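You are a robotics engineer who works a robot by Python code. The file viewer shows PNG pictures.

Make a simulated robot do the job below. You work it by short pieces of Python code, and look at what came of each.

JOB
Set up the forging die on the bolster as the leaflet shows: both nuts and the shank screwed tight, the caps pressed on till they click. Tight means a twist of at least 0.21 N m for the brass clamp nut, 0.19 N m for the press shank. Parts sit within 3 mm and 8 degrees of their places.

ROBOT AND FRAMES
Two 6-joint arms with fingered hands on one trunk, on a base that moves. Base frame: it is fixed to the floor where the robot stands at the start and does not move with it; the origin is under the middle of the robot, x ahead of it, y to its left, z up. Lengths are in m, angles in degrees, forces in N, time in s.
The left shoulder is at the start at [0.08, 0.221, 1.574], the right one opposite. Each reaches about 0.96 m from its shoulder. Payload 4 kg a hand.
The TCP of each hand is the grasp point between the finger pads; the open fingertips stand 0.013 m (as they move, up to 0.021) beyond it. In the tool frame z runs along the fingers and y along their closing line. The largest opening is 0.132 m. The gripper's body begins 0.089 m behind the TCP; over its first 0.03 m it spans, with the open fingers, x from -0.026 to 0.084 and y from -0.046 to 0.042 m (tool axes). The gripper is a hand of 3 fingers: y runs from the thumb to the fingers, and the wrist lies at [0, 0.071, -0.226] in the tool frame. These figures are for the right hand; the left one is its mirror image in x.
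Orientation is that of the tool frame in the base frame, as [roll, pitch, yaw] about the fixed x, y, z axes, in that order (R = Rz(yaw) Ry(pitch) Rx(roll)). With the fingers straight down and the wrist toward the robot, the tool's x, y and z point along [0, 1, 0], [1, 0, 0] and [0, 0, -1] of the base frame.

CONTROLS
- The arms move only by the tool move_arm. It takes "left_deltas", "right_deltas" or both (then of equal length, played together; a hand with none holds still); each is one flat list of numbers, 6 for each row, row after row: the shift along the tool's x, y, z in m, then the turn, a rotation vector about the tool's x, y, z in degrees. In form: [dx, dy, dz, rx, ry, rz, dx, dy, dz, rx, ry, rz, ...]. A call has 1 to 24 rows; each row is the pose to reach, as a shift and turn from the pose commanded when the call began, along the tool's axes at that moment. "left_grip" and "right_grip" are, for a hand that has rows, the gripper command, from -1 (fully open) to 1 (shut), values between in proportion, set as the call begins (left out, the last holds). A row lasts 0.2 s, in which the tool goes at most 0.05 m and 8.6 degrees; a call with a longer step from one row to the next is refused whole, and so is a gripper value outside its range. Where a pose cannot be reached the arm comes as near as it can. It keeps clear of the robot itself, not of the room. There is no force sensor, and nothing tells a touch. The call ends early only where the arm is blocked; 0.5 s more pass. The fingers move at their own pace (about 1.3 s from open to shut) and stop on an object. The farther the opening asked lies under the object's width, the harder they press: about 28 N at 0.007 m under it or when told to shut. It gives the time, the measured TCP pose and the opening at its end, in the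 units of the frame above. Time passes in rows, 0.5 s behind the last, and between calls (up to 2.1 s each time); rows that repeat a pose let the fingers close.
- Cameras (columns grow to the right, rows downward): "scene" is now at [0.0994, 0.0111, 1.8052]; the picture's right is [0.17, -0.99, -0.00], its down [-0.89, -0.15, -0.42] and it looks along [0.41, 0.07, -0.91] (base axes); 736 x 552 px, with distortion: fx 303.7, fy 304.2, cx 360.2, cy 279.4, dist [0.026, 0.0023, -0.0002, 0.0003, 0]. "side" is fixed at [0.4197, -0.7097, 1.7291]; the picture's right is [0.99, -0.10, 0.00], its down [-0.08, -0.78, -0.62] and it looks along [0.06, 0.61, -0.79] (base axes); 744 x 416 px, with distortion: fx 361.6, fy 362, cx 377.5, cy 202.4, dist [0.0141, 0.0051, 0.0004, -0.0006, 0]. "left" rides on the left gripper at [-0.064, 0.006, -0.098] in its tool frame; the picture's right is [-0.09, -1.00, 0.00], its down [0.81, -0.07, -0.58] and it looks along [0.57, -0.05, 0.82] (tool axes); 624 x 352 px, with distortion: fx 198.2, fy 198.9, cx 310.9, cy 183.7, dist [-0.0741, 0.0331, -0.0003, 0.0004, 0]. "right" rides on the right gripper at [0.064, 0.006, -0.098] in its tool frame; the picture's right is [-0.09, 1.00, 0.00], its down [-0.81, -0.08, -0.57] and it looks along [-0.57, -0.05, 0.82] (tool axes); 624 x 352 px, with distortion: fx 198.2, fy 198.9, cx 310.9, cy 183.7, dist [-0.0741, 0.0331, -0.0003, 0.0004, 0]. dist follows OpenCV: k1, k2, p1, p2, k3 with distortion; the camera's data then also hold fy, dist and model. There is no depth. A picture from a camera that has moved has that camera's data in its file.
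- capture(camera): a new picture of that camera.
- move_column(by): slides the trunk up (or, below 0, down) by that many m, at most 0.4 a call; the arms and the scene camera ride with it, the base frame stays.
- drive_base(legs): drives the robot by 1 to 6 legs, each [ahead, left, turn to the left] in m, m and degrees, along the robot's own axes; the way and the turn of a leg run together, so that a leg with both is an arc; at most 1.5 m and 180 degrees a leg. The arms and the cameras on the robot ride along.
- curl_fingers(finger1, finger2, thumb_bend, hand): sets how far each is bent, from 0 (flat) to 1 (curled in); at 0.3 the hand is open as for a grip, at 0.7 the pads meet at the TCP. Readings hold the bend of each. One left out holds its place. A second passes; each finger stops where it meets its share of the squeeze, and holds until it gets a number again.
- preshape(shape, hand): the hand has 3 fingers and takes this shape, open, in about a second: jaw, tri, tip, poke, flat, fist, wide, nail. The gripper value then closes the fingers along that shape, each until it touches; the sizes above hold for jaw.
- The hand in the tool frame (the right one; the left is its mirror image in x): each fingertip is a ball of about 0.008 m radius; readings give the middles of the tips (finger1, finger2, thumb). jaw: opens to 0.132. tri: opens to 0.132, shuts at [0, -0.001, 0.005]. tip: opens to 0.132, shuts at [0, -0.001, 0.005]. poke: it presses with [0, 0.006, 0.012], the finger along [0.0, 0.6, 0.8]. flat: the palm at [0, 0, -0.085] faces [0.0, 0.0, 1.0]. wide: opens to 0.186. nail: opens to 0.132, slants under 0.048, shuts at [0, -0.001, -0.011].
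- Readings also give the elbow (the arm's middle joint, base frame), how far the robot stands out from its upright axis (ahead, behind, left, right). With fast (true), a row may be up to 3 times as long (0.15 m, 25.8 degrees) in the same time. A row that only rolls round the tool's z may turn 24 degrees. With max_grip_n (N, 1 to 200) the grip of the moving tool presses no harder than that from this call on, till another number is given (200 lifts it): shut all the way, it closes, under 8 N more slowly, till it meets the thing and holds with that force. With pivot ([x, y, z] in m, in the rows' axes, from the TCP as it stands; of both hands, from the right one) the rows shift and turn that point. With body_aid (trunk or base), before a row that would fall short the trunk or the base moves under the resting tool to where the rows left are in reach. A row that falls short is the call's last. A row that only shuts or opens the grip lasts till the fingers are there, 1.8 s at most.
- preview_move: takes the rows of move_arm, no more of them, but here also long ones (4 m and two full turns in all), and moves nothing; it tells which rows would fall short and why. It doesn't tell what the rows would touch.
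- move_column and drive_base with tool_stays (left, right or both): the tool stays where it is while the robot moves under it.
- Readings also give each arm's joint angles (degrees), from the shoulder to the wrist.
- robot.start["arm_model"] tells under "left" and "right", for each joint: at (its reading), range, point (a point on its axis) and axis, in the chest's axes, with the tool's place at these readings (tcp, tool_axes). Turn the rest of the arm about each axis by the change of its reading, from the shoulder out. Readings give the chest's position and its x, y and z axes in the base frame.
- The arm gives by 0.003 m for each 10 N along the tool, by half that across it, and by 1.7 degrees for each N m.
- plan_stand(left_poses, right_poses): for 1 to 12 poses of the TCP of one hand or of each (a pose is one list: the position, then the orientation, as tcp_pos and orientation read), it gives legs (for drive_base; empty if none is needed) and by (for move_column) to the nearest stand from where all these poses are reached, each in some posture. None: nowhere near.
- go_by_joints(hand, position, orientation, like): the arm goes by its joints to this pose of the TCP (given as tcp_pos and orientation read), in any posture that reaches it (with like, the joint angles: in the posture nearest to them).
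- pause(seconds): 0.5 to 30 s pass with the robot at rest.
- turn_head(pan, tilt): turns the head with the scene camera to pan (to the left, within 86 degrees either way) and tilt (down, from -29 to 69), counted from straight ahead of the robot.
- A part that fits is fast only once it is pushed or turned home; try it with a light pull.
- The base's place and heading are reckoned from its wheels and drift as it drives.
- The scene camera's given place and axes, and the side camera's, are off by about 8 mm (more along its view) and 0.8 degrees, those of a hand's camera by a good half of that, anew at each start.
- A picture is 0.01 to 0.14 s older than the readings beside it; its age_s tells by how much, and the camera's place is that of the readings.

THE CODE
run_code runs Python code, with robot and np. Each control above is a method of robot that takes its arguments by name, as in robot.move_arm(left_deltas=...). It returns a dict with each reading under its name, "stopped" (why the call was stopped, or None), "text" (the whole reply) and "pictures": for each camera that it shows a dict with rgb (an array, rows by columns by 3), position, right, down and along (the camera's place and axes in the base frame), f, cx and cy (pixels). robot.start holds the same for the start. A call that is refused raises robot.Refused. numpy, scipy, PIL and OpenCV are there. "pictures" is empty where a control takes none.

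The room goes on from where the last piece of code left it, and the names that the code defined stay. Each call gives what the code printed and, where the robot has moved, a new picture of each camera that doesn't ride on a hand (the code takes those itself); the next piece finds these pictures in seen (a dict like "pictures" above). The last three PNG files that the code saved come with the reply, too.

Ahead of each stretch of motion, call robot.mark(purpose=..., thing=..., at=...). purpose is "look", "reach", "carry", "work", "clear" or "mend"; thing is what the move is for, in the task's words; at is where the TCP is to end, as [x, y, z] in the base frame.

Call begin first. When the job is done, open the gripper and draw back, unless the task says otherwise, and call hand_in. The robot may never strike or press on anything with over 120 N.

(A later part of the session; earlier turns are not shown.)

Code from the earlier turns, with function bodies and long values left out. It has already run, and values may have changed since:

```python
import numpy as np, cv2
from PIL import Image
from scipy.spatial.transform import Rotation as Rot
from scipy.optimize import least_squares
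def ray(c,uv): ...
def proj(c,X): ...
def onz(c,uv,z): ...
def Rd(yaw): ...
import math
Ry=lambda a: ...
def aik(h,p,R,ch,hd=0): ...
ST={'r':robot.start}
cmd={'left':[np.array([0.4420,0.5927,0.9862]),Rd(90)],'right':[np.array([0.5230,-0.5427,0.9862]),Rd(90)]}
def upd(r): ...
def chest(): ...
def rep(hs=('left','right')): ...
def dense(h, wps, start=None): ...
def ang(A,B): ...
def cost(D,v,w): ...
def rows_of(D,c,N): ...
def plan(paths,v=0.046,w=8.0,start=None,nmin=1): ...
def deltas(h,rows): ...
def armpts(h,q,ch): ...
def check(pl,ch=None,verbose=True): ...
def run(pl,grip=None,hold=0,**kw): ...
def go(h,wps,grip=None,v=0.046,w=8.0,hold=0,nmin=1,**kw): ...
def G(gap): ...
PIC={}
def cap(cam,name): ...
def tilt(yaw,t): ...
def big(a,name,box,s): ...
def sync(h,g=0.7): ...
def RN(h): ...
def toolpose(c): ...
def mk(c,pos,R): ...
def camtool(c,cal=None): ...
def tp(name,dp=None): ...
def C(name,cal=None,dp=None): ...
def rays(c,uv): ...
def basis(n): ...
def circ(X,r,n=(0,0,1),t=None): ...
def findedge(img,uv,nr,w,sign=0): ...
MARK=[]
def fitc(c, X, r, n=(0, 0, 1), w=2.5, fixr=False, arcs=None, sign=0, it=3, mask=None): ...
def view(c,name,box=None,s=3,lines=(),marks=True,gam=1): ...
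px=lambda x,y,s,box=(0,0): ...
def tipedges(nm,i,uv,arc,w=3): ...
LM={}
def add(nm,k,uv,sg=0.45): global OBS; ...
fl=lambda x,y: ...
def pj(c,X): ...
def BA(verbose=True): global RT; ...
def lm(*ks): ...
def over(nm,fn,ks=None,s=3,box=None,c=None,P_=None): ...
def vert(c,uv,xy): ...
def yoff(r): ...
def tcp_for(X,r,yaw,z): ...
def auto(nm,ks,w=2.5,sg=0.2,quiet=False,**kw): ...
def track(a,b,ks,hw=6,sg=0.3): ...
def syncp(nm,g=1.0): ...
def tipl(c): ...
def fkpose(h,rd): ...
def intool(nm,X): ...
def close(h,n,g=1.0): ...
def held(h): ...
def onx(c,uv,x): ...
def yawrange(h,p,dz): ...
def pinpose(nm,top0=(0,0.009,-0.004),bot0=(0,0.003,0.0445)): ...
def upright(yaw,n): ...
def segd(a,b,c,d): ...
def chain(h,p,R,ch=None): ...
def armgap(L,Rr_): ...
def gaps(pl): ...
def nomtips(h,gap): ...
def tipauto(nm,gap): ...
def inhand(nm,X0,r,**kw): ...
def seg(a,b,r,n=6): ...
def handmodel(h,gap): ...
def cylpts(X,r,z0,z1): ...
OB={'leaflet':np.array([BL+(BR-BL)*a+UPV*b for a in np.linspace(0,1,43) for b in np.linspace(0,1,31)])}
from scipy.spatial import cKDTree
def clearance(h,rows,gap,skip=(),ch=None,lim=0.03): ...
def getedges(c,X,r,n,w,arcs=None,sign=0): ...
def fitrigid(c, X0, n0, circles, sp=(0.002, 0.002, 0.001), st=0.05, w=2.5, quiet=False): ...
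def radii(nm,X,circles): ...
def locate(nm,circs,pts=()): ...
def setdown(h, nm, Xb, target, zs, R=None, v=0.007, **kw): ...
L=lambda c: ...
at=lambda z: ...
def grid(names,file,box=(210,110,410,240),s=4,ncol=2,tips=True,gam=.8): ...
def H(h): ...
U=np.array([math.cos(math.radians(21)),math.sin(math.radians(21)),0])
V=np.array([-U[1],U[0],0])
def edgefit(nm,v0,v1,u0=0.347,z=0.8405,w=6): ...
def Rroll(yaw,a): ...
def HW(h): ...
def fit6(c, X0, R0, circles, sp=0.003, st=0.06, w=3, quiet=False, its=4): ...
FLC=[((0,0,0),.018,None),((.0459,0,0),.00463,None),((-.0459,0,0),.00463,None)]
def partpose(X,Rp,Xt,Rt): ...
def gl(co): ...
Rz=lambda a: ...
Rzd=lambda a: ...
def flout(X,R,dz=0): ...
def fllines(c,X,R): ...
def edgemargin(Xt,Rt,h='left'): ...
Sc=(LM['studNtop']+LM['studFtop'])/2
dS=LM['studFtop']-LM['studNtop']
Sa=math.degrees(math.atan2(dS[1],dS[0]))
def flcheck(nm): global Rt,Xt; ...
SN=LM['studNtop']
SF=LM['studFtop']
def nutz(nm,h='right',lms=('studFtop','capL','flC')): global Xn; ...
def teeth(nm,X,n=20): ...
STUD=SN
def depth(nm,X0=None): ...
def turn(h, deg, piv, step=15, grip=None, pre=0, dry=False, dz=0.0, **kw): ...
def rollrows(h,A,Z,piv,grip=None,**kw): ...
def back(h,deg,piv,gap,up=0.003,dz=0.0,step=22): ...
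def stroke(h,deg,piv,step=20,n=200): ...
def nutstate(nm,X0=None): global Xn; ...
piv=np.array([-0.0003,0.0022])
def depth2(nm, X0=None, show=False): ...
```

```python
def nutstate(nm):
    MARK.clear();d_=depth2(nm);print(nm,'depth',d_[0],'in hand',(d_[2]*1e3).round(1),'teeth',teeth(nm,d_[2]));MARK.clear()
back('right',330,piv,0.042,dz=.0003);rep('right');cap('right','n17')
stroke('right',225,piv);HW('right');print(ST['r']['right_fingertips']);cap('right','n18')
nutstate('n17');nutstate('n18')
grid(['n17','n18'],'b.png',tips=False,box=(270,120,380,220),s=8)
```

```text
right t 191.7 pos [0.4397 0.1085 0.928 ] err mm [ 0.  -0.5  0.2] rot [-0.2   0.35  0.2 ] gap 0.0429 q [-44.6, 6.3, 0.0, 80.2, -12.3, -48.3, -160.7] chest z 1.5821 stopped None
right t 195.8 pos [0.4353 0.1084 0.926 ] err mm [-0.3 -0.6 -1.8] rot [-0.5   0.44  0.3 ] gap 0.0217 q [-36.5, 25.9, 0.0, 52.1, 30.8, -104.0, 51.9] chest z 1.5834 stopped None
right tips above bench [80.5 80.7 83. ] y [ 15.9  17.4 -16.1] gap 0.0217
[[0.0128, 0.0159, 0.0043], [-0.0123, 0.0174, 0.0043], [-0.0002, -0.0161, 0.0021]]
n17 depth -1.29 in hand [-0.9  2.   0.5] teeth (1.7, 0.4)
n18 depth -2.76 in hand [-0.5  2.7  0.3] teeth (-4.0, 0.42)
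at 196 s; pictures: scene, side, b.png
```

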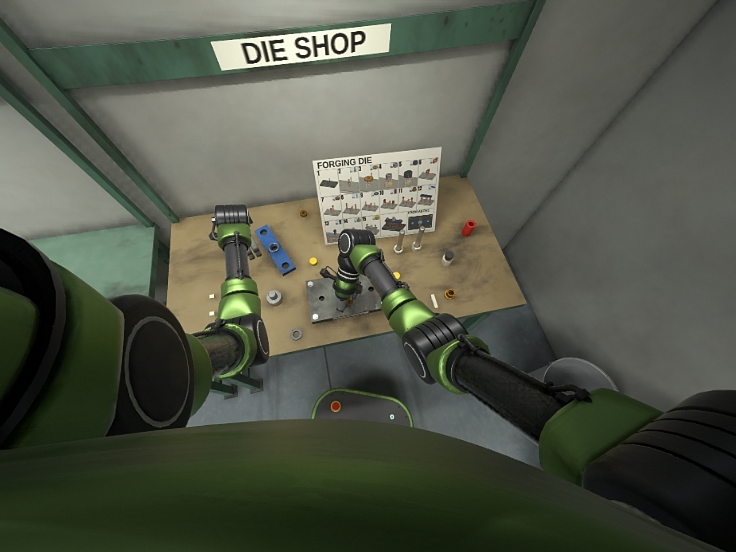

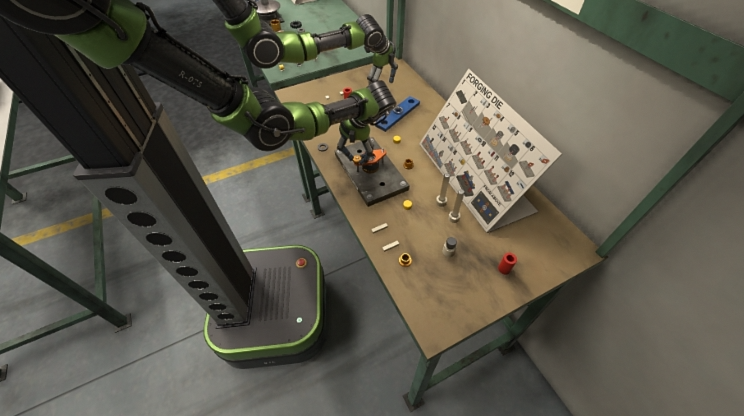

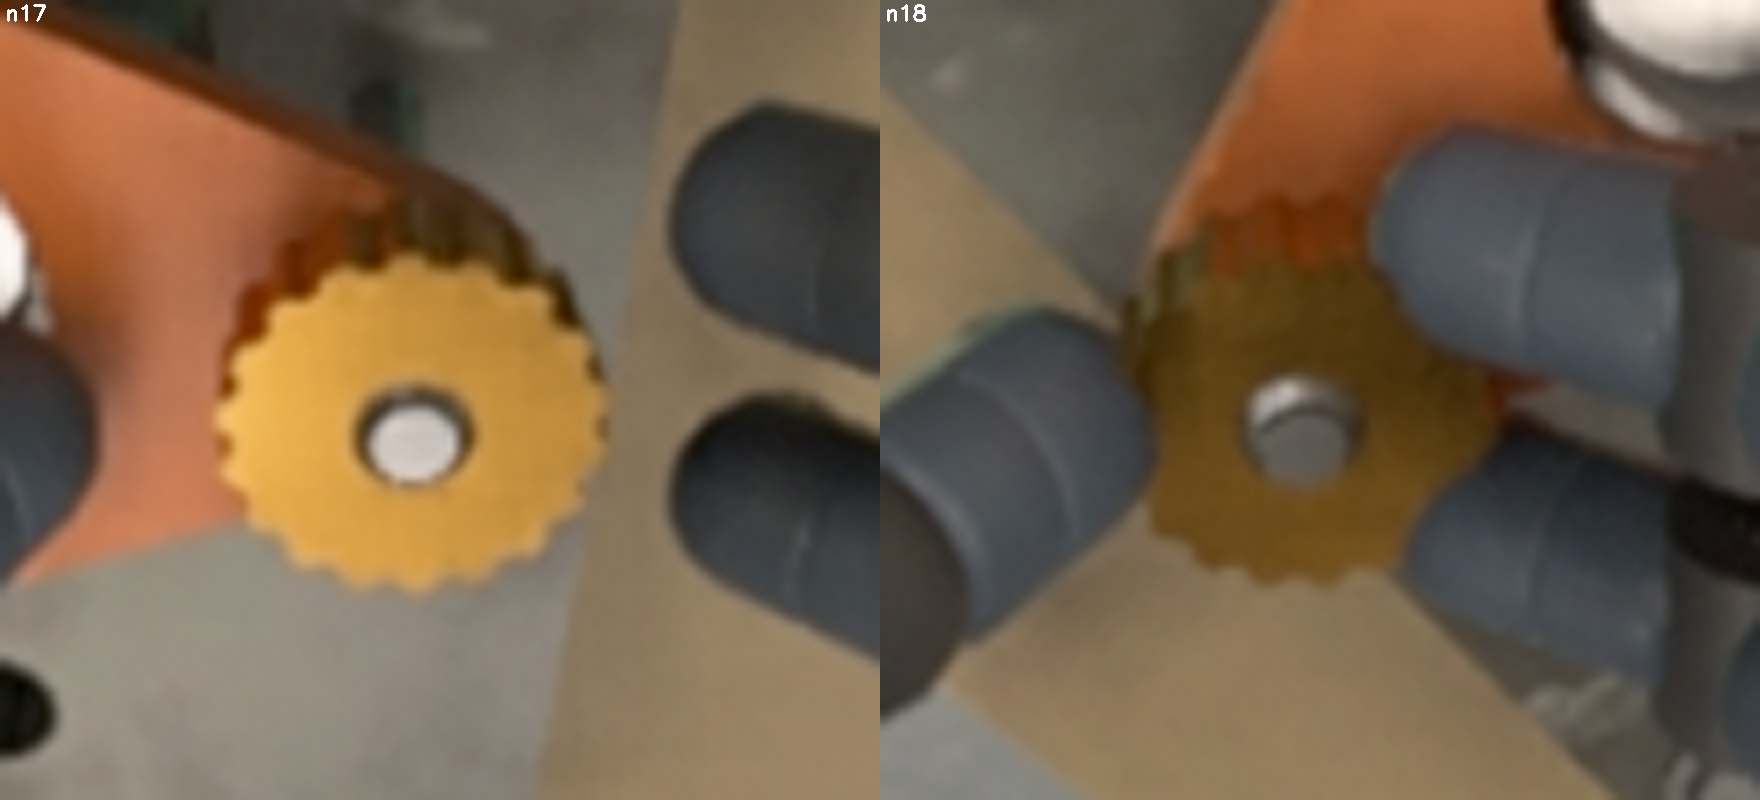

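```python
turn('right',45,piv);print(ST['r']['right_fingertips']);cap('right','n19');nutstate('n19')
grid(['n18','n19'],'b.png',tips=False,box=(270,120,380,220),s=8,gam=.6)
```

```text
right t 197.1 pos [0.4378 0.1117 0.926 ] err mm [ 1.   1.5 -1.8] rot [-0.3   0.52  0.5 ] gap 0.0217 q [-34.5, 16.1, 0.0, 66.9, 40.4, -82.4, 88.8] chest z 1.5834 stopped None
[[0.0128, 0.0159, 0.0043], [-0.0123, 0.0174, 0.0043], [-0.0001, -0.0167, 0.0028]]
n19 depth -2.45 in hand [-0.   2.6 -0.4] teeth (-4.2, 0.39)
at 197 s; pictures: scene, side, b.png
```

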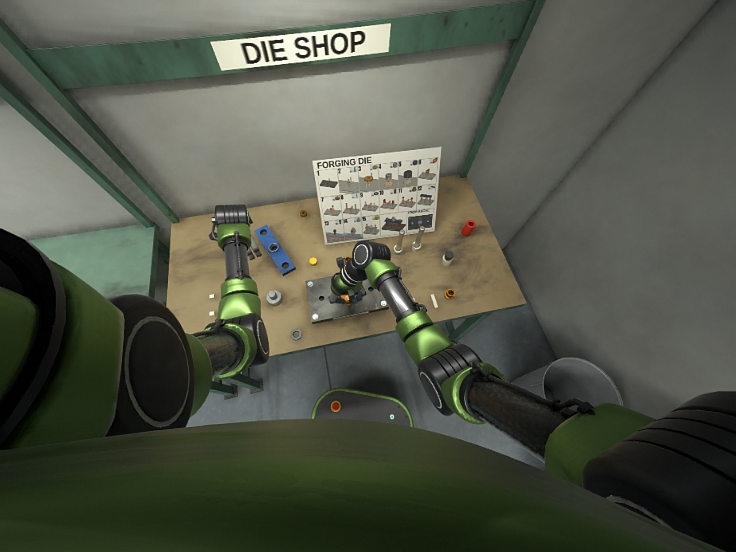

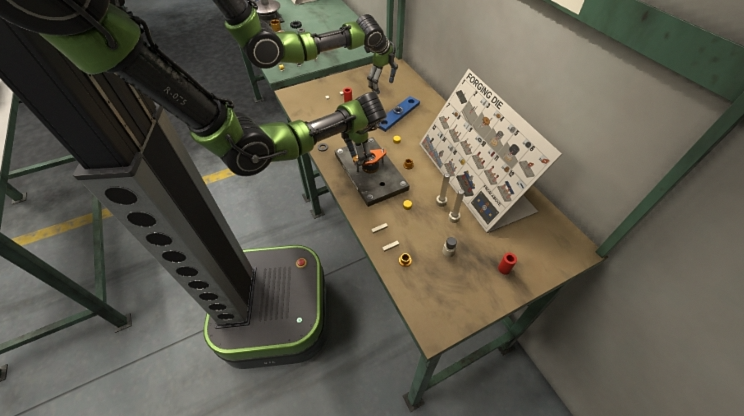

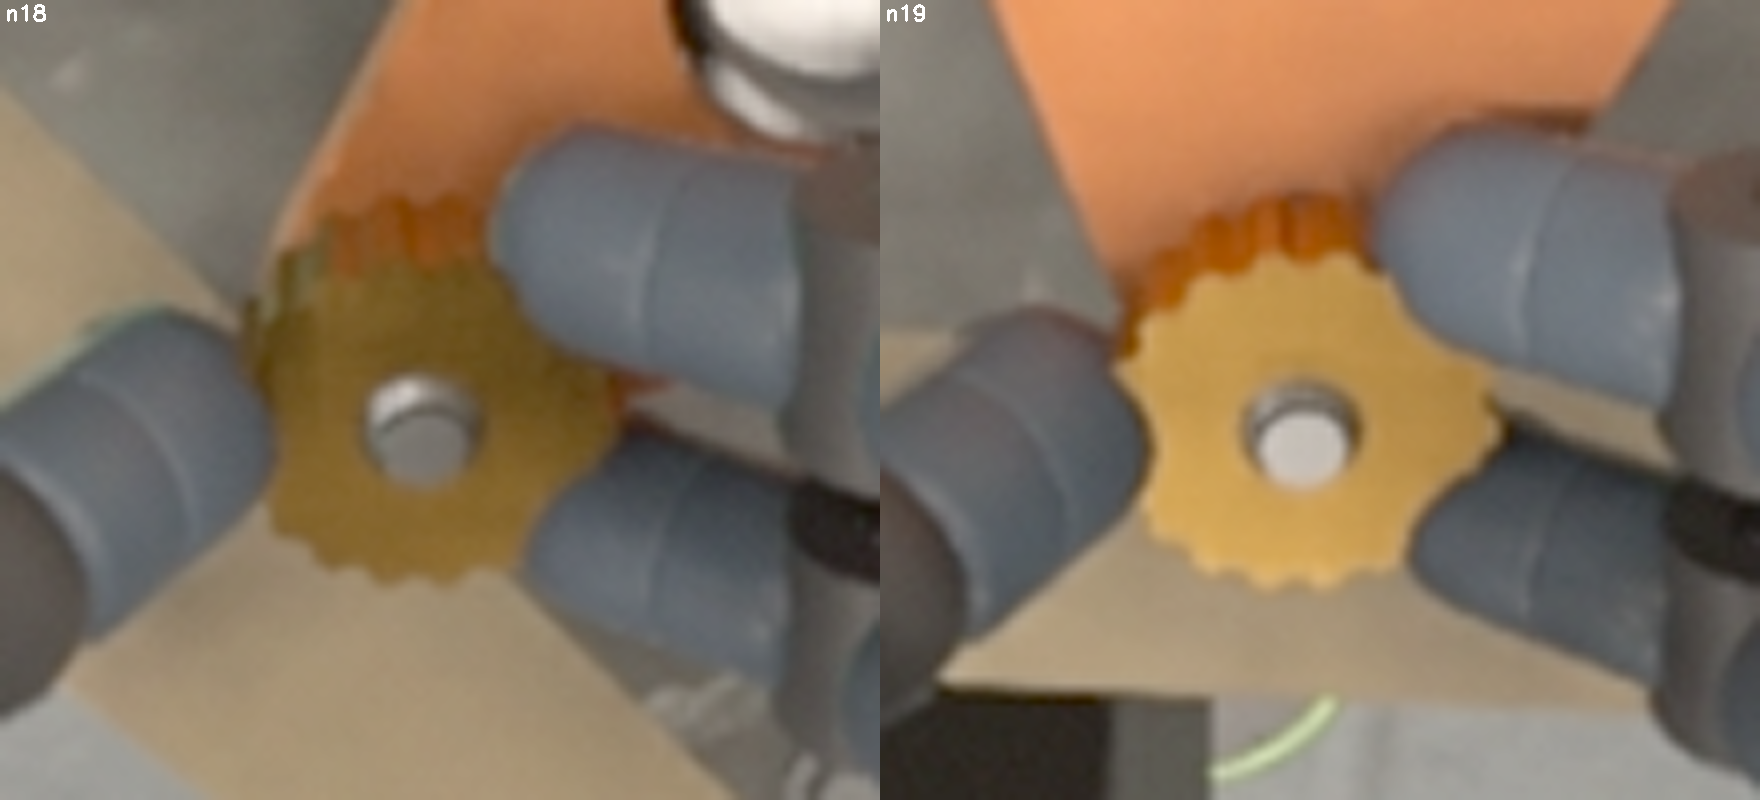

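```python
turn('right',63,piv);print(ST['r']['right_fingertips']);cap('right','n20');nutstate('n20')
grid(['n19','n20'],'b.png',tips=False,box=(270,120,380,220),s=8,gam=.6)
```

```text
right t 198.8 pos [0.4391 0.1104 0.9272] err mm [ 0.   0.6 -0.6] rot [-0.2   0.61  0.1 ] gap 0.0219 q [-40.2, 6.5, 0.0, 79.6, 14.6, -48.7, 157.3] chest z 1.5828 stopped None
[[0.0128, 0.0159, 0.0043], [-0.0123, 0.0174, 0.0043], [-0.0001, -0.0167, 0.0028]]
n20 depth -2.64 in hand [-0.8  2.4  0.4] teeth (-5.3, 0.36)
at 199 s; pictures: scene, side, b.png
```

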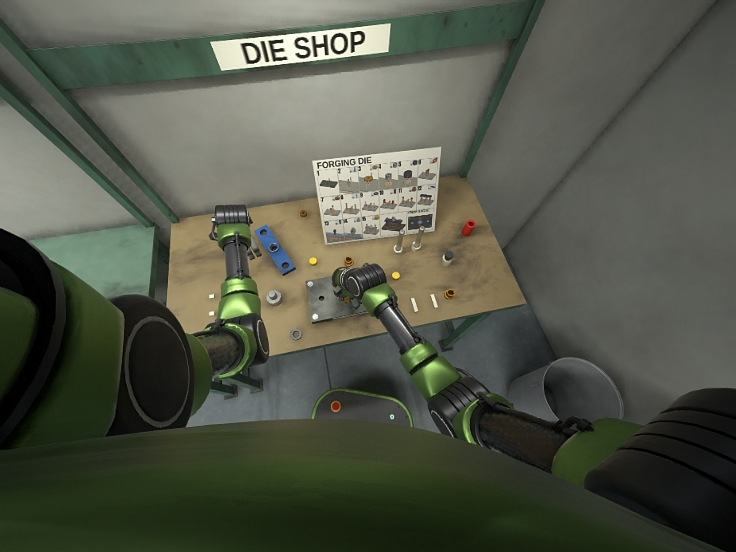

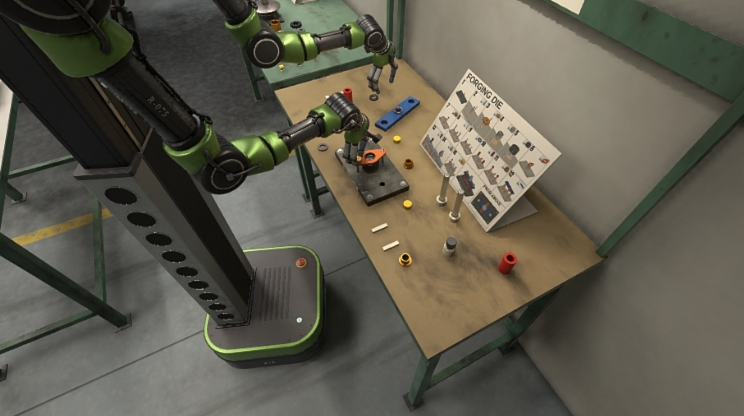

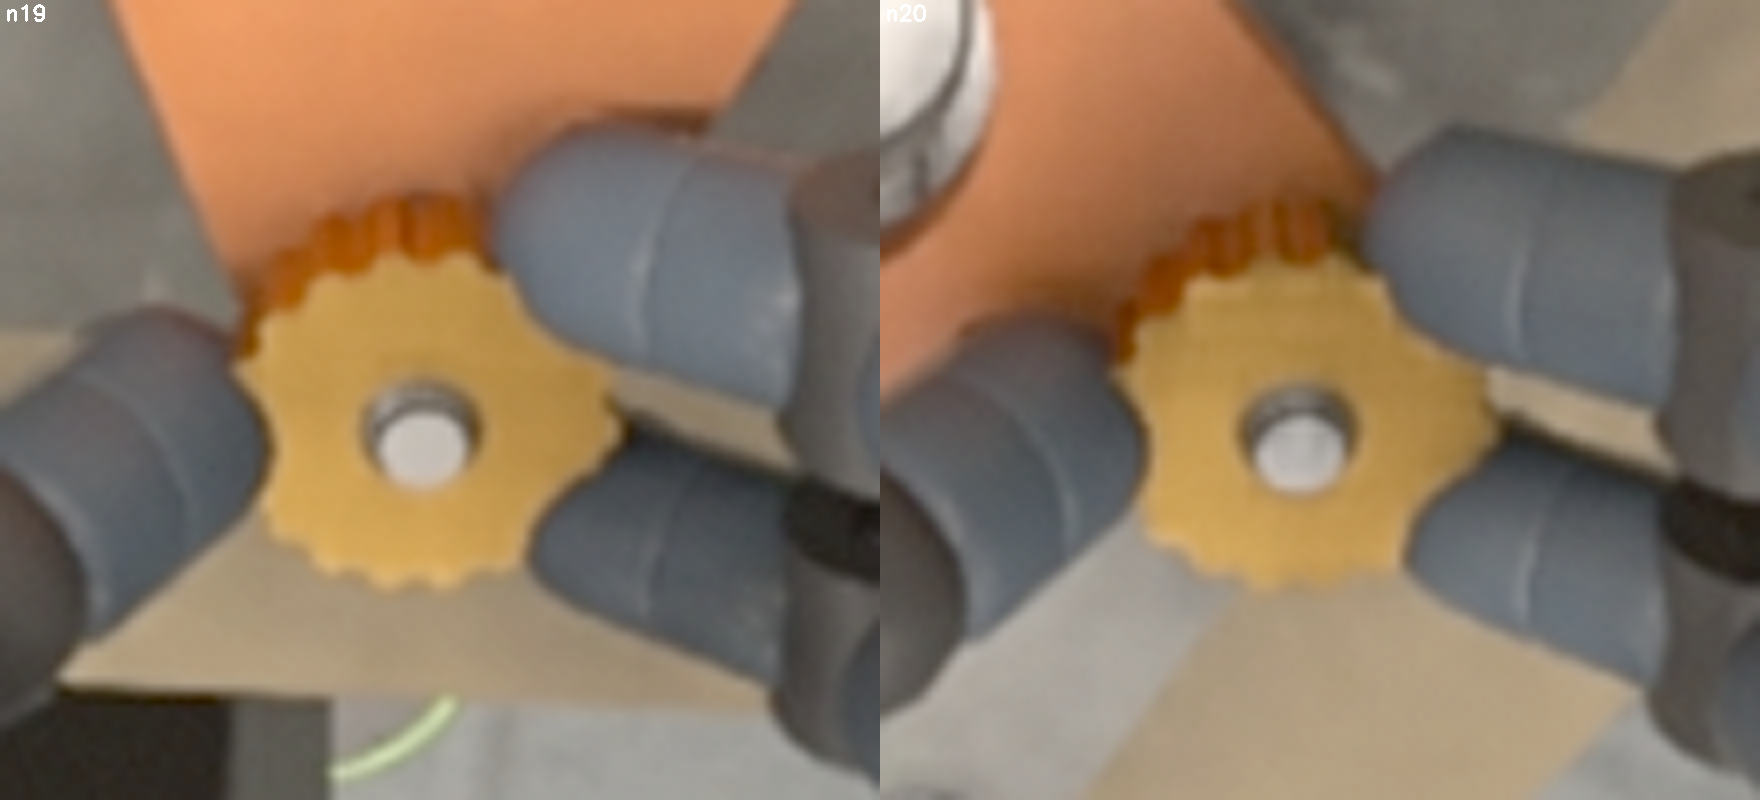

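```python
locate('n20',['holeL','capL','studFtop','washerN'])
ims=[]
for nm in('n10','n20'):
    c=C(nm);X_,R_=fit6(c,LM['flC'],Rzd(Sa),[FLC[0]],w=2.5,quiet=True);print(nm,X_.round(4),np.degrees(R_[:2,2]).round(1));MARK.clear()
    ims.append(view(c,None,(130,30,370,210),4,gam=.7,lines=fllines(c,LM['flC'],Rzd(Sa))[:1]+[proj(c,circ(np.r_[SF[:2],0.9135],.0046))]))
Image.fromarray(np.hstack(ims)).save('a.png')
```

```text
n20 holeL d mm [0.1 2.1] r 8.92 med 0.11 n 66
n20 capL d mm [0.3 2. ] r 13.61 med 0.12 n 72
n20 studFtop d mm [0.2 1.8] r 3.02 med 0.07 n 72
n20 washerN d mm [-0.9  2.7] r 10.08 med 0.2 n 72
tp-cmd mm [ 0.1 -0.5 -0.9] [-0.2   0.58  0.13]
n10 [0.4801 0.1253 0.913 ] [ 0.3 -0.5]
n20 [0.4799 0.1243 0.9144] [-1.6 -1.1]
at 199 s; pictures: a.png
```

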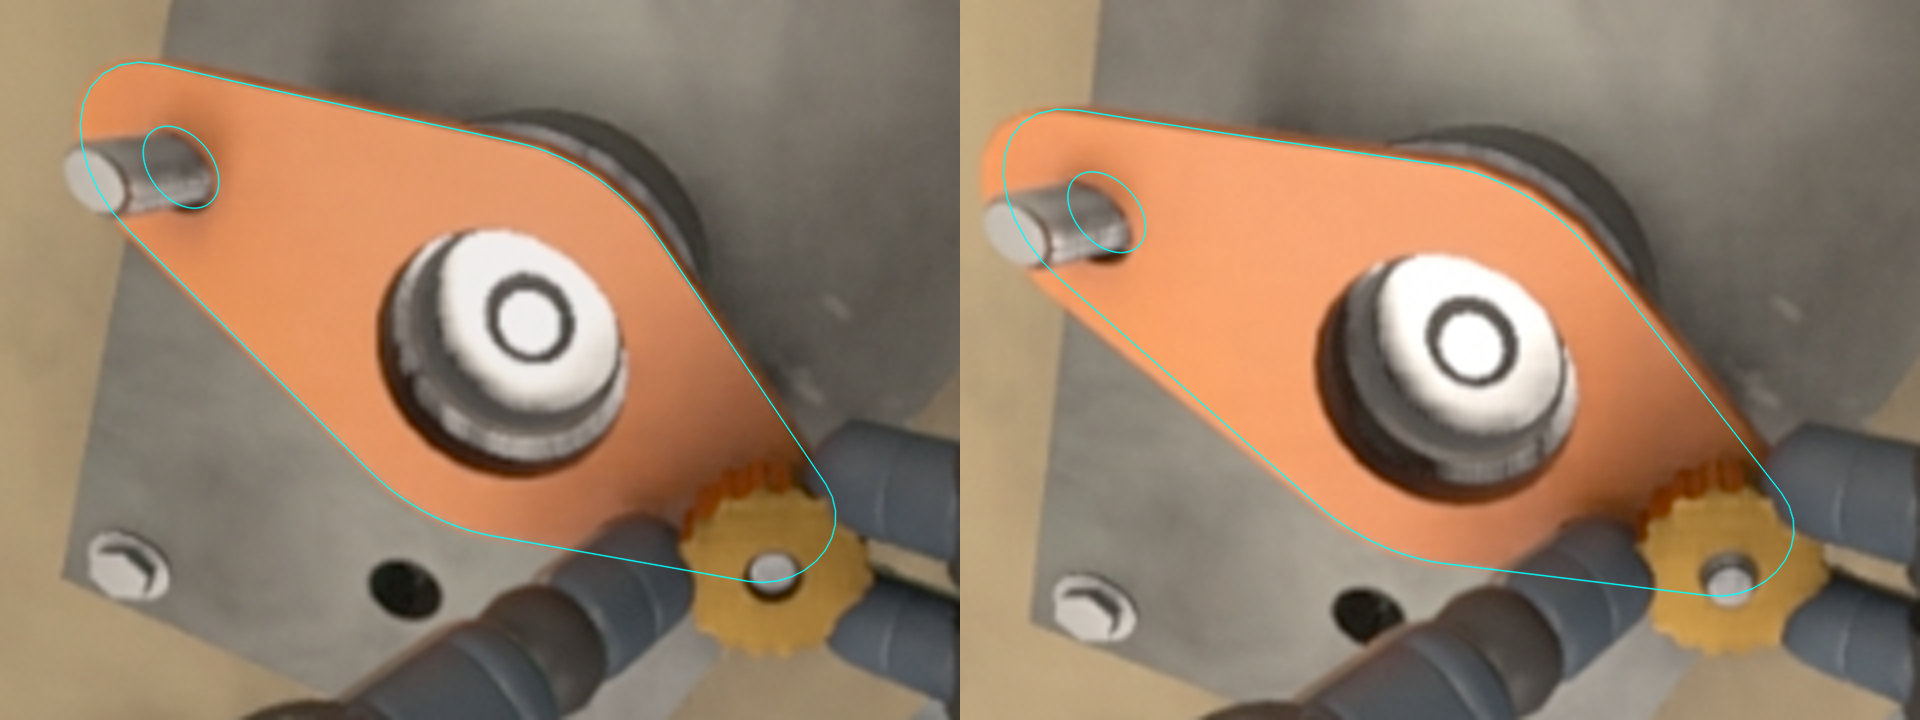

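```python
Us=np.r_[dS[:2]/np.linalg.norm(dS[:2]),0]
def flpose(th,dx=0,dy=0,dz=0,ya=0):
    # tilt th (deg, far end up) about the ring's near edge
    R_=Rzd(Sa+ya)@Ry(-math.radians(th));P_=np.r_[Sc[:2],0.9055]-Us*0.028
    return P_+R_@[0.028,0,0.008]+[dx,dy,dz],R_
def fltilt(nm,th0=0,hide=0.03):
    c=C(nm);x=np.array([th0,0,0,0,0.]);h=c['cam'];p,Rm=tp(nm);cam=np.array(c['position'])
    O=flout(np.zeros(3),np.eye(3));t=np.linspace(0,2*np.pi,72,endpoint=False);Hh=np.c_[.018*np.cos(t),.018*np.sin(t),0*t]
    To=np.roll(O,-1,0)-np.roll(O,1,0);Th=np.c_[-np.sin(t),np.cos(t),0*t];Q=np.vstack([O,Hh]);T=np.vstack([To,Th]);T/=np.linalg.norm(T,axis=1)[:,None]+1e-12
    a=PIC[nm]['rgb'].astype(float);org=np.clip((a[...,0]-a[...,2])/(a[...,0]+5)*255,0,255)
    for it in range(4):
        X_,R_=flpose(*x);W_=X_+Q@R_.T;uv=pj(c,W_);tg=pj(c,W_+T@R_.T*1e-4)-uv;nr=np.c_[tg[:,1],-tg[:,0]];nr/=np.linalg.norm(nr,axis=1)[:,None]+1e-12
        N_=np.c_[T[:,1],-T[:,0],0*T[:,0]]@R_.T;N_[len(O):]*=-1;away=((W_-cam)*N_).sum(1)>0
        e,ok,st=findedge(c['rgb'],uv,nr,5 if it==0 else 2,0)
        sel=ok&(st>25)&(Q[:,0]>-0.02)&(away|(np.arange(len(Q))>=len(O)))
        def f(x):
            X_,R_=flpose(*x);return ((pj(c,X_+Q[sel]@R_.T)-e[sel])*nr[sel]).sum(1)
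        x=least_squares(lambda x:np.r_[np.sign(f(x))*np.sqrt(np.log1p((f(x)/.35)**2))*.45,x[1:3]/.0005,x[3]/.0002,x[4]/.4],x,x_scale=[1,1e-3,1e-3,1e-3,1]).x
    MARK.append((proj(c,flout(*flpose(*x))),e[sel]));return x[0].round(2),(x[1:4]*1e3).round(1),int(sel.sum())
for nm,l in(('n16',['holeL','capL','studFtop','washerN']),('n17',['capL','studFtop']),('n18',['holeL']),('n19',['holeL','holeR'])):
    try: locate(nm,l)
    except Exception as ex: print(nm,ex)
ims=[]
for nm,t0 in(('n10',0),('n16',0),('n17',0),('n18',1),('n19',1.5),('n20',2.3)):
    print(nm,fltilt(nm,t0));ims.append(view(C(nm),None,(110,0,470,230),2,gam=.7))
Image.fromarray(np.vstack([np.hstack(ims[:3]),np.hstack(ims[3:])])).save('a.png')
```

```text
n16 holeL d mm [-0.8  1.7] r 8.99 med 0.05 n 72
n16 capL d mm [-0.3  1.5] r 13.55 med 0.11 n 72
n16 studFtop d mm [-0.2  1.5] r 3.02 med 0.06 n 72
n16 washerN d mm [-1.7  2.4] r 10.22 med 0.1 n 72
tp-cmd mm [-0.3 -0.  -0.5] [-0.16  0.22  0.3 ]
n17 capL d mm [0.2 0.6] r 13.61 med 0.15 n 72
n17 studFtop d mm [0.1 0.7] r 2.97 med 0.11 n 72
tp-cmd mm [-0.  -1.   0.7] [-0.18  0.35  0.29]
n18 OpenCV(4.12.0) /io/opencv/modules/calib3d/src/undistort.dispatch.cpp:347: error: (-215:Assertion failed) CV_IS_MAT(_src) && CV_IS_MAT(_dst) && (_src->rows == 1 || _src->cols == 1) && (_dst->rows == 1 || _dst->cols == 1) && _src->cols + _src->rows - 1 == _dst->rows + _dst->cols - 1 && (CV_MAT_TYPE(_src->type) == CV_32FC2 || CV_MAT_TYPE(_src->type) == CV_64FC2) && (CV_MAT_TYPE(_dst->type) == CV_32FC2 || CV_MAT_TYPE(_dst->type) == CV_64FC2) in function 'cvUndistortPointsInternal'

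n19 holeL d mm [0.2 0.7] r 9.13 med 0.05 n 72
n19 holeR d mm [-0.1  1.2] r 9.12 med 0.08 n 72
tp-cmd mm [-0.4  0.1 -0.7] [-0.35  0.6   0.55]
n10 (np.float64(0.41), array([-0. ,  0.7,  0. ]), 160)
n16 (np.float64(0.38), array([-0. ,  0.8,  0.1]), 158)
n17 (np.float64(0.75), array([-0.1,  0.6,  0. ]), 73)
n18 (np.float64(0.86), array([ 0.2,  0.3, -0.1]), 130)
n19 (np.float64(1.15), array([ 0. ,  0.6, -0. ]), 190)
n20 (np.float64(3.18), array([ 0.2, -0.2, -0.1]), 162)
at 199 s; pictures: none, as the robot has not moved
```

```python
robot.mark(purpose='mend',thing='brass clamp nut',at=[float(x) for x in cmd['right'][0]])
turn('right',-72,piv,step=18);cap('right','n21');locate('n21',['holeL','holeR']);nutstate('n21');print(fltilt('n21',0.8))
view(C('n21'),'a.png',(110,0,470,230),4,gam=.7)
def margins(h,p,dz,ys):
    ch=np.array([0.005,0,1.574+dz]);out=[]
    for y in ys:
        o=aik(h,np.array(p),Rd(y),ch);out.append((round(115-abs(o[0][0][5])),round(o[0][0][3])) if o else None)
    return out
for dz in(0.01,-0.01,-0.03,-0.05,-0.07,-0.09): print(dz,margins('right',np.r_[SF[:2],0.929],dz,range(200,50,-20)))
print('left',margins('left',np.r_[SF[:2],0.929],0.01,range(150,10,-15)))
```

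```text
right t 200.2 pos [0.4373 0.1105 0.9267] err mm [ 0.8  0.5 -1.1] rot [-0.11  0.3  -0.  ] gap 0.022 q [-34.5, 17.8, 0.0, 64.4, 40.0, -87.1, 81.6] chest z 1.5828 stopped None
n21 holeL d mm [ 0.4 -0.1] r 9.19 med 0.04 n 72
n21 holeR d mm [ 0.6 -0.2] r 9.15 med 0.06 n 72
tp-cmd mm [-0.2 -0.  -0.5] [-0.17  0.36  0.02]
n21 depth -2.51 in hand [-0.5  2.6  0.3] teeth (-3.3, 0.3)
(np.float64(1.35), array([ 0.2,  0.2, -0. ]), 191)
0.01 [None, None, None, None, None, None, None, None]
-0.01 [None, None, None, None, None, None, None, None]
-0.03 [(24, 28), None, None, None, None, None, None, (24, 26)]
-0.05 [(19, 37), (18, 15), None, None, None, None, None, (18, 36)]
-0.07 [(15, 44), (10, 32), None, None, None, None, (9, 30), (14, 43)]
-0.09 [(11, 49), (5, 39), (2, 28), (6, 13), None, (2, 27), (5, 38), (11, 49)]
left [(14, 66), (7, 62), (2, 58), (-1, 55), (-3, 54), (-3, 53), (-2, 55), (1, 57), (5, 60), (11, 64)]
at 200 s; pictures: scene, side, a.png
```

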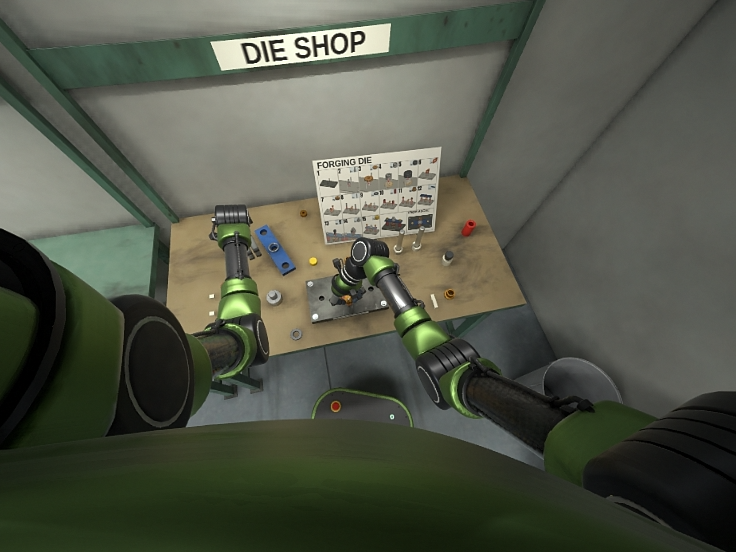

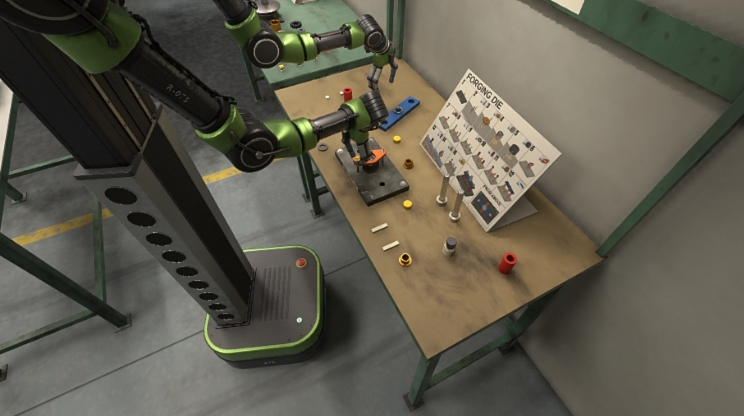

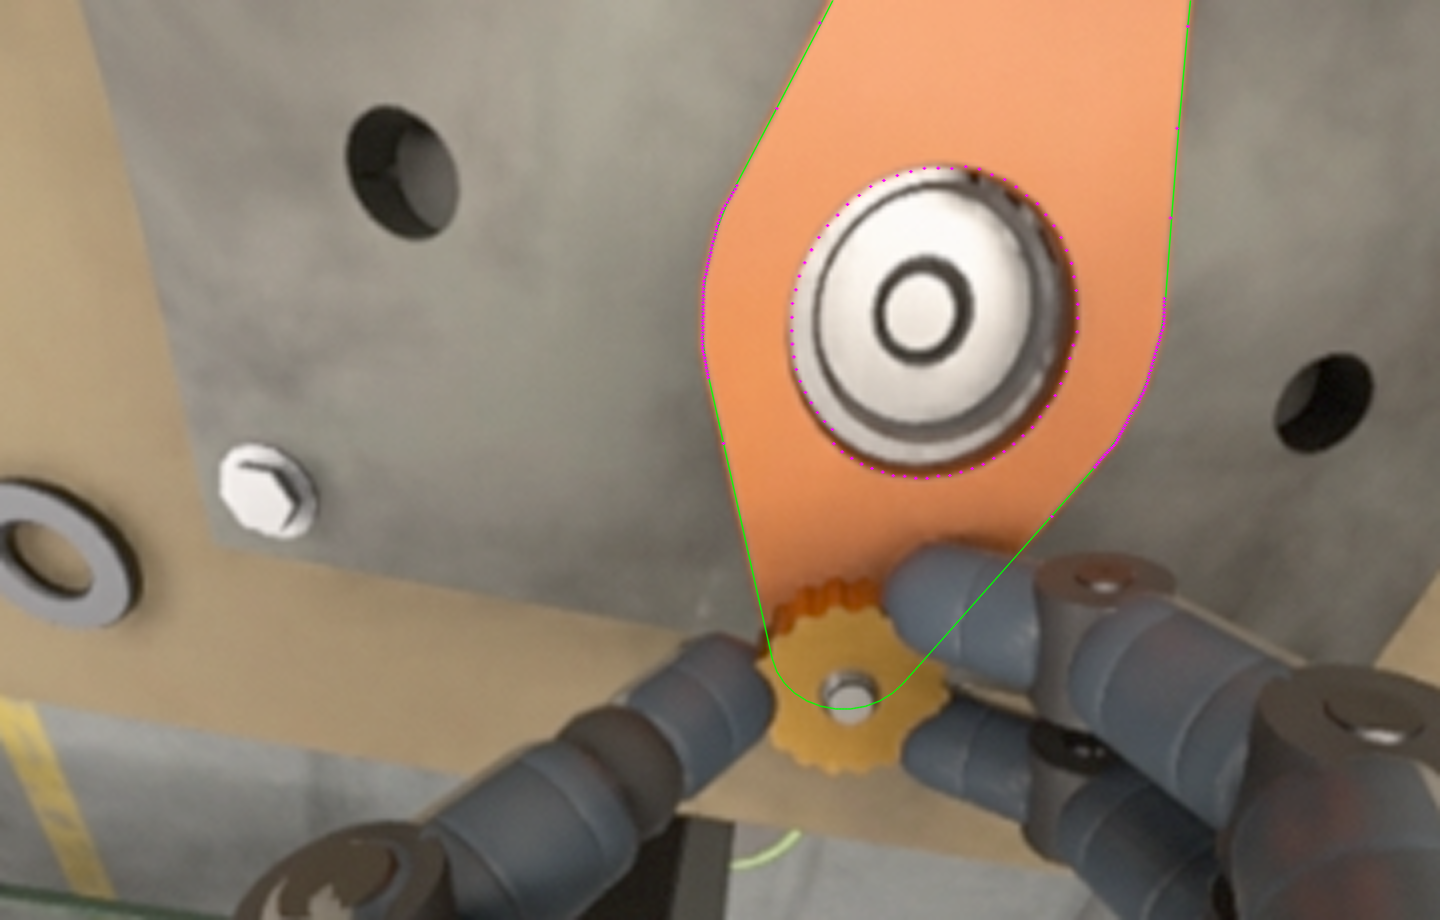

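```python
OB['nutN']=np.vstack([circ(np.r_[SN[:2],z],r) for z in(0.915,0.921,0.927) for r in(.014,.007)]);OB.pop('nutR',None)
for k_ in('pil1top','pil2top'): print(k_,LM[k_],[(dz,yawrange('right',LM[k_]+[0,0,-.022],dz)) for dz in(0.01,-0.03,-0.06,-0.1)])
for k_ in('holeR','holeL'): print(k_,[(dz,yawrange('right',np.r_[LM[k_][:2],z],dz)) for dz in(0.01,-0.05) for z in(0.945,0.975)])
pR,RR=cmd['right']
WR_=[(pR+[0,0,0.001],RR,0,0.03),(pR+[0,0,0.03],RR,0.015,0.4),((0.47,0.02,0.975),Rd(10),0.04),((0.56,-0.10,0.99),Rd(-35))]
pl=plan({'right':WR_});print(check(pl),gaps(pl),[clearance('right',[x],0.042,lim=.012) for x in pl['right']])
chl=chest()+[0,0,-0.275]
check({'right':[pl['right'][-1]],'left':[tuple(cmd['left'])]},chl)
for y in(-45,-55,-65):
    pn=tcp_for(LM['nutL'],.0135,y,0.8552);rows=[(pn+[0,0,z],Rd(y)) for z in(.04,0)];check({'left':rows},chl);print(y,clearance('left',rows,0.04,skip=('nutL',),ch=chl,lim=.08))
```

```text
pil1top [ 0.6907 -0.0292  0.9671] [(0.01, [[-105, -80], [-65, -40]]), (-0.03, [[-130, -80], [-65, -15]]), (-0.06, [[-145, -80], [-65, 0]]), (-0.1, [[-160, -85], [-60, 15]])]
pil2top [ 0.716  -0.0946  0.9671] [(0.01, [[-95, -85], [-70, -60]]), (-0.03, [[-130, -90], [-70, -30]]), (-0.06, [[-145, -90], [-70, -10]]), (-0.1, [[-160, -90], [-70, 5]])]
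holeR [(0.01, [[-180, -70], [-50, 175]]), (0.01, [[-180, -70], [-50, 70], [175, 175]]), (-0.05, [[-175, -70], [-50, 60]]), (-0.05, [[-165, -70], [-45, 50]])]
holeL [(0.01, [[-140, -50], [-30, 60]]), (0.01, [[-160, -50], [-30, 80]]), (-0.05, [[-180, -50], [-30, 100]]), (-0.05, [[-165, -50], [-30, 80]])]
right 13 rows; margins [28, 26, 25, 26, 28, 30, 32, 35, 37, 40, 42, 45, 44] max jump 6 end q [ -8.   9.   0.  86.  31. -69. 128.] elbow z min 1.217
True 0.277 [{'ringtop': 0.009, 'flangeS': 0.001, 'nutN': 0.006}, {'nutN': 0.009}, {}, {}, {}, {}, {}, {}, {}, {}, {}, {}, {}]
right 1 rows; margins [8] max jump 0 end q [  -8.   24.    0.  114.   30. -107.  150.] elbow z min 0.983
left 1 rows; margins [4] max jump 0 end q [  24.   23.    0.  107.  -10.  -92. -168.] elbow z min 0.98
left 2 rows; margins [19, 11] max jump 8 end q [   7.   54.    0.   36.  -27.  -59. -134.] elbow z min 1.115
-45 {'leaflet': -0.007}
left 2 rows; margins [22, 15] max jump 7 end q [   8.   52.    0.   40.  -21.  -57. -147.] elbow z min 1.105
-55 {'leaflet': 0.004}
left 2 rows; margins [10, 12] max jump 7 end q [   9.   50.    0.   43.  -13.  -55. -160.] elbow z min 1.099
-65 {'leaflet': 0.014}
at 200 s; pictures: none, as the robot has not moved
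```

```python
Lf=OB['leaflet'];print('leaflet u',(Lf@U).min().round(3),(Lf@U).max().round(3),'v',(Lf@V).min().round(3),(Lf@V).max().round(3),'z',Lf[:,2].min().round(3),Lf[:,2].max().round(3));print('nutL u,v',LM['nutL']@U,LM['nutL']@V)
T_=cKDTree(Lf)
for y in(-55,-62,-68,-72):
    pn=tcp_for(LM['nutL'],.0135,y,0.8552);R_=Rd(y);M=handmodel('left',0.04);S=pn+M[:,:3]@R_.T;d_=T_.query(S)[0]-M[:,3];i=d_.argmin()
    cn=chain('left',pn,R_,chl);S2=np.array(seg(cn[1],cn[2],.052,12)+[np.r_[cn[1],.07]]);d2=T_.query(S2[:,:3])[0]-S2[:,3]
    print(y,'hand',d_.min().round(3),M[i].round(3),'arm',d2.round(3)[[0,1,2,3,4,5,6,-1]],'q',aik('left',pn,R_,chl)[0][0].round(0))
c=cap('scene','scene4');c=C('scene4');view(c,'a.png',(200,120,460,320),5,lines=[proj(c,circ(LM['nutL'],.0145))]+[proj(c,Lf[(Lf@V)>(Lf@V).max()-.004])])
```

```text
leaflet u 0.69 0.858 v -0.441 -0.014 z 0.844 1.11
nutL u,v 0.8649795640269609 0.046596384411314286
-55 hand 0.004 [ 0.     0.071 -0.226  0.06 ] arm [0.314 0.285 0.257 0.229 0.201 0.173 0.145 0.296] q [   8.   52.    0.   40.  -21.  -57. -147.]
-62 hand 0.011 [ 0.     0.071 -0.226  0.06 ] arm [0.315 0.287 0.259 0.231 0.203 0.175 0.148 0.297] q [   9.   51.    0.   42.  -15.  -55. -156.]
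-68 hand 0.018 [ 0.     0.071 -0.226  0.06 ] arm [0.316 0.288 0.26  0.233 0.205 0.178 0.151 0.298] q [   9.   50.    0.   43.  -10.  -54. -164.]
-72 hand 0.022 [ 0.     0.071 -0.226  0.06 ] arm [0.316 0.289 0.261 0.234 0.206 0.179 0.152 0.298] q [  10.   50.    0.   44.   -7.  -54. -170.]
at 200 s; pictures: a.png
```

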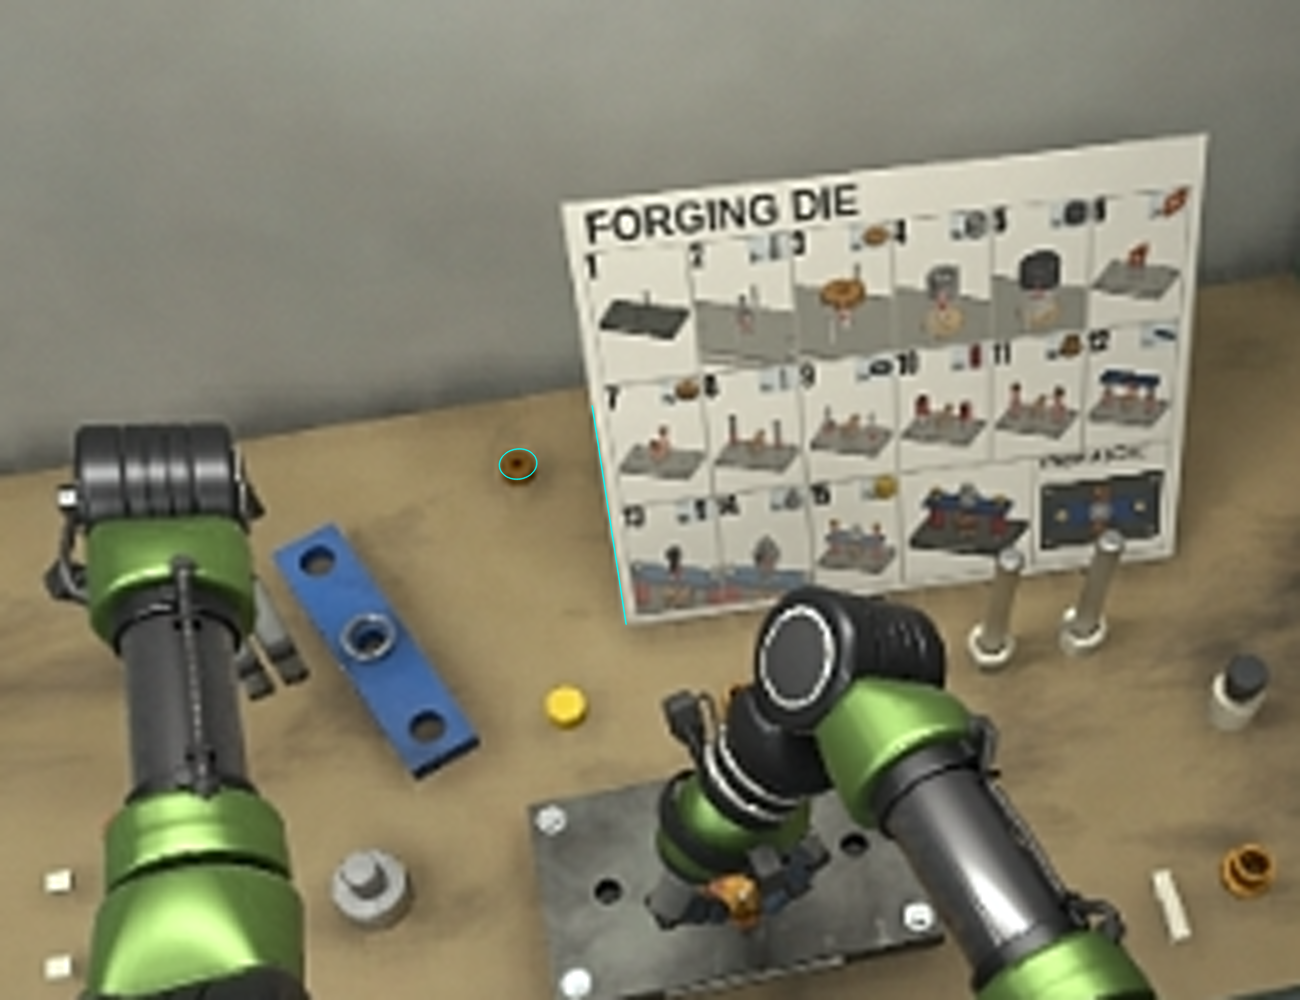

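```python
for xy in((518,397),(350,424)): print('back edge u',(onz(C('scene4'),px(*xy,5,(200,120)),0.841)@U).round(3))
print('from i4',(onz(C('i4'),px(1100,908,3),0.841)@U).round(3))
robot.mark(purpose='clear',thing='brass clamp nut',at=[0.56,-0.10,0.99])
run(pl,{'right':G(0.042)});rep('right')
robot.mark(purpose='reach',thing='second brass clamp nut',at=[float(x) for x in cmd['left'][0]])
r=upd(robot.move_column(by=-0.26,tool_stays='both'));print(r['stopped']);rep('left');rep('right')
```

```text
back edge u 0.941
back edge u 0.94
from i4 0.943
right t 204.2 pos [ 0.5606 -0.1021  0.9896] err mm [ 0.6 -2.1 -0.4] rot [0.03 0.22 0.3 ] gap 0.0404 q [-7.9, 9.5, 0.0, 86.4, 30.5, -69.3, 128.6] chest z 1.5843 stopped None
None
left t 208.6 pos [0.5601 0.4602 0.9516] err mm [0.1 0.2 1.6] rot [ 0.41 -0.18 -0.  ] gap 0.0674 q [24.4, 22.1, 0.0, 107.4, -10.3, -90.0, -168.1] chest z 1.3246 stopped None
right t 208.6 pos [ 0.5624 -0.1004  0.99  ] err mm [ 2.4 -0.4  0. ] rot [-0.02  0.14  0.3 ] gap 0.0404 q [-8.0, 23.0, 0.0, 113.8, 29.3, -105.1, 148.8] chest z 1.3246 stopped None
at 209 s; pictures: scene, side
```

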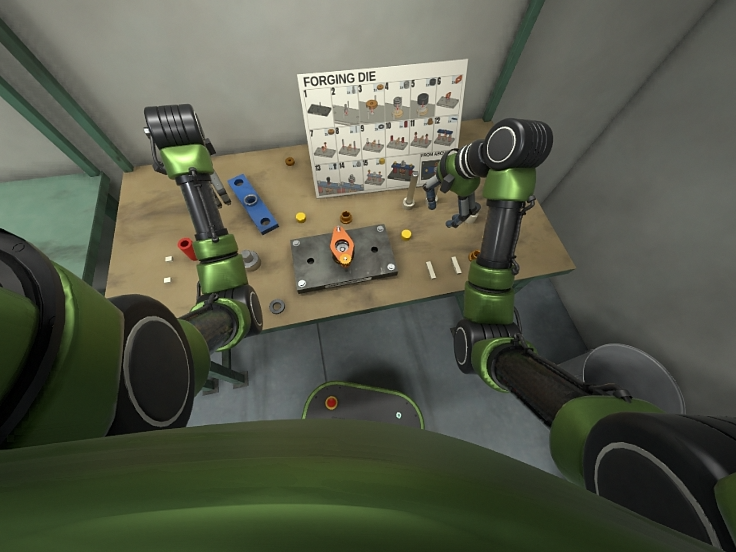

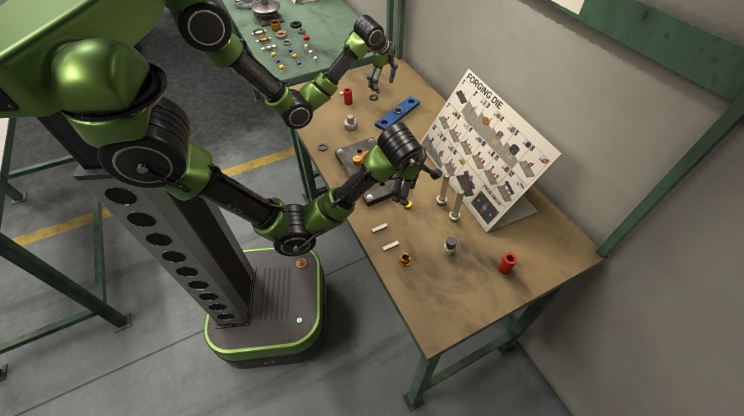

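```python
def lean(R,dirv,deg):
    # tip the hand's body toward dirv (base frame) by deg
    d=np.array(dirv,float);d[2]=0;d/=np.linalg.norm(d);return Rot.from_rotvec(np.cross([0,0,1],d)*math.radians(deg)).as_matrix()@R
RLn=lean(Rd(-65),V,3)
def tcp_at(X,R,r,z): 
    p=np.r_[X[:2],0]-R@[0,yoff(r),0.0045];p[2]=z;return p
ph=tcp_at(LM['nutL'],RLn,.0135,0.885)+V*0.004-U*0.004
pl=plan({'left':[((0.745,0.38,0.915),RLn,0.04),(ph,RLn,0,0.6)]});assert check(pl);print(clearance('left',pl['left'],0.04,skip=('nutL',),lim=.04))
robot.mark(purpose='reach',thing='second brass clamp nut',at=[float(x) for x in ph])
run(pl,{'left':G(0.038)});rep('left');cap('left','m1');view(C('m1'),'a.png',s=2,gam=.8,lines=[proj(C('m1'),circ(LM['nutL'],.0141))])
```

```text
left 8 rows; margins [5, 5, 6, 6, 6, 7, 9, 10] max jump 10 end q [  10.   48.    0.   49.   -8.  -58. -162.] elbow z min 0.997
{'leaflet': 0.033}
left t 210.7 pos [0.789  0.3568 0.8877] err mm [1.7 0.  2.7] rot [ 0.23  0.21 -0.01] gap 0.037 q [10.3, 48.0, 0.0, 50.7, -8.5, -59.5, -162.6] chest z 1.3239 stopped None
at 211 s; pictures: scene, side, a.png
```

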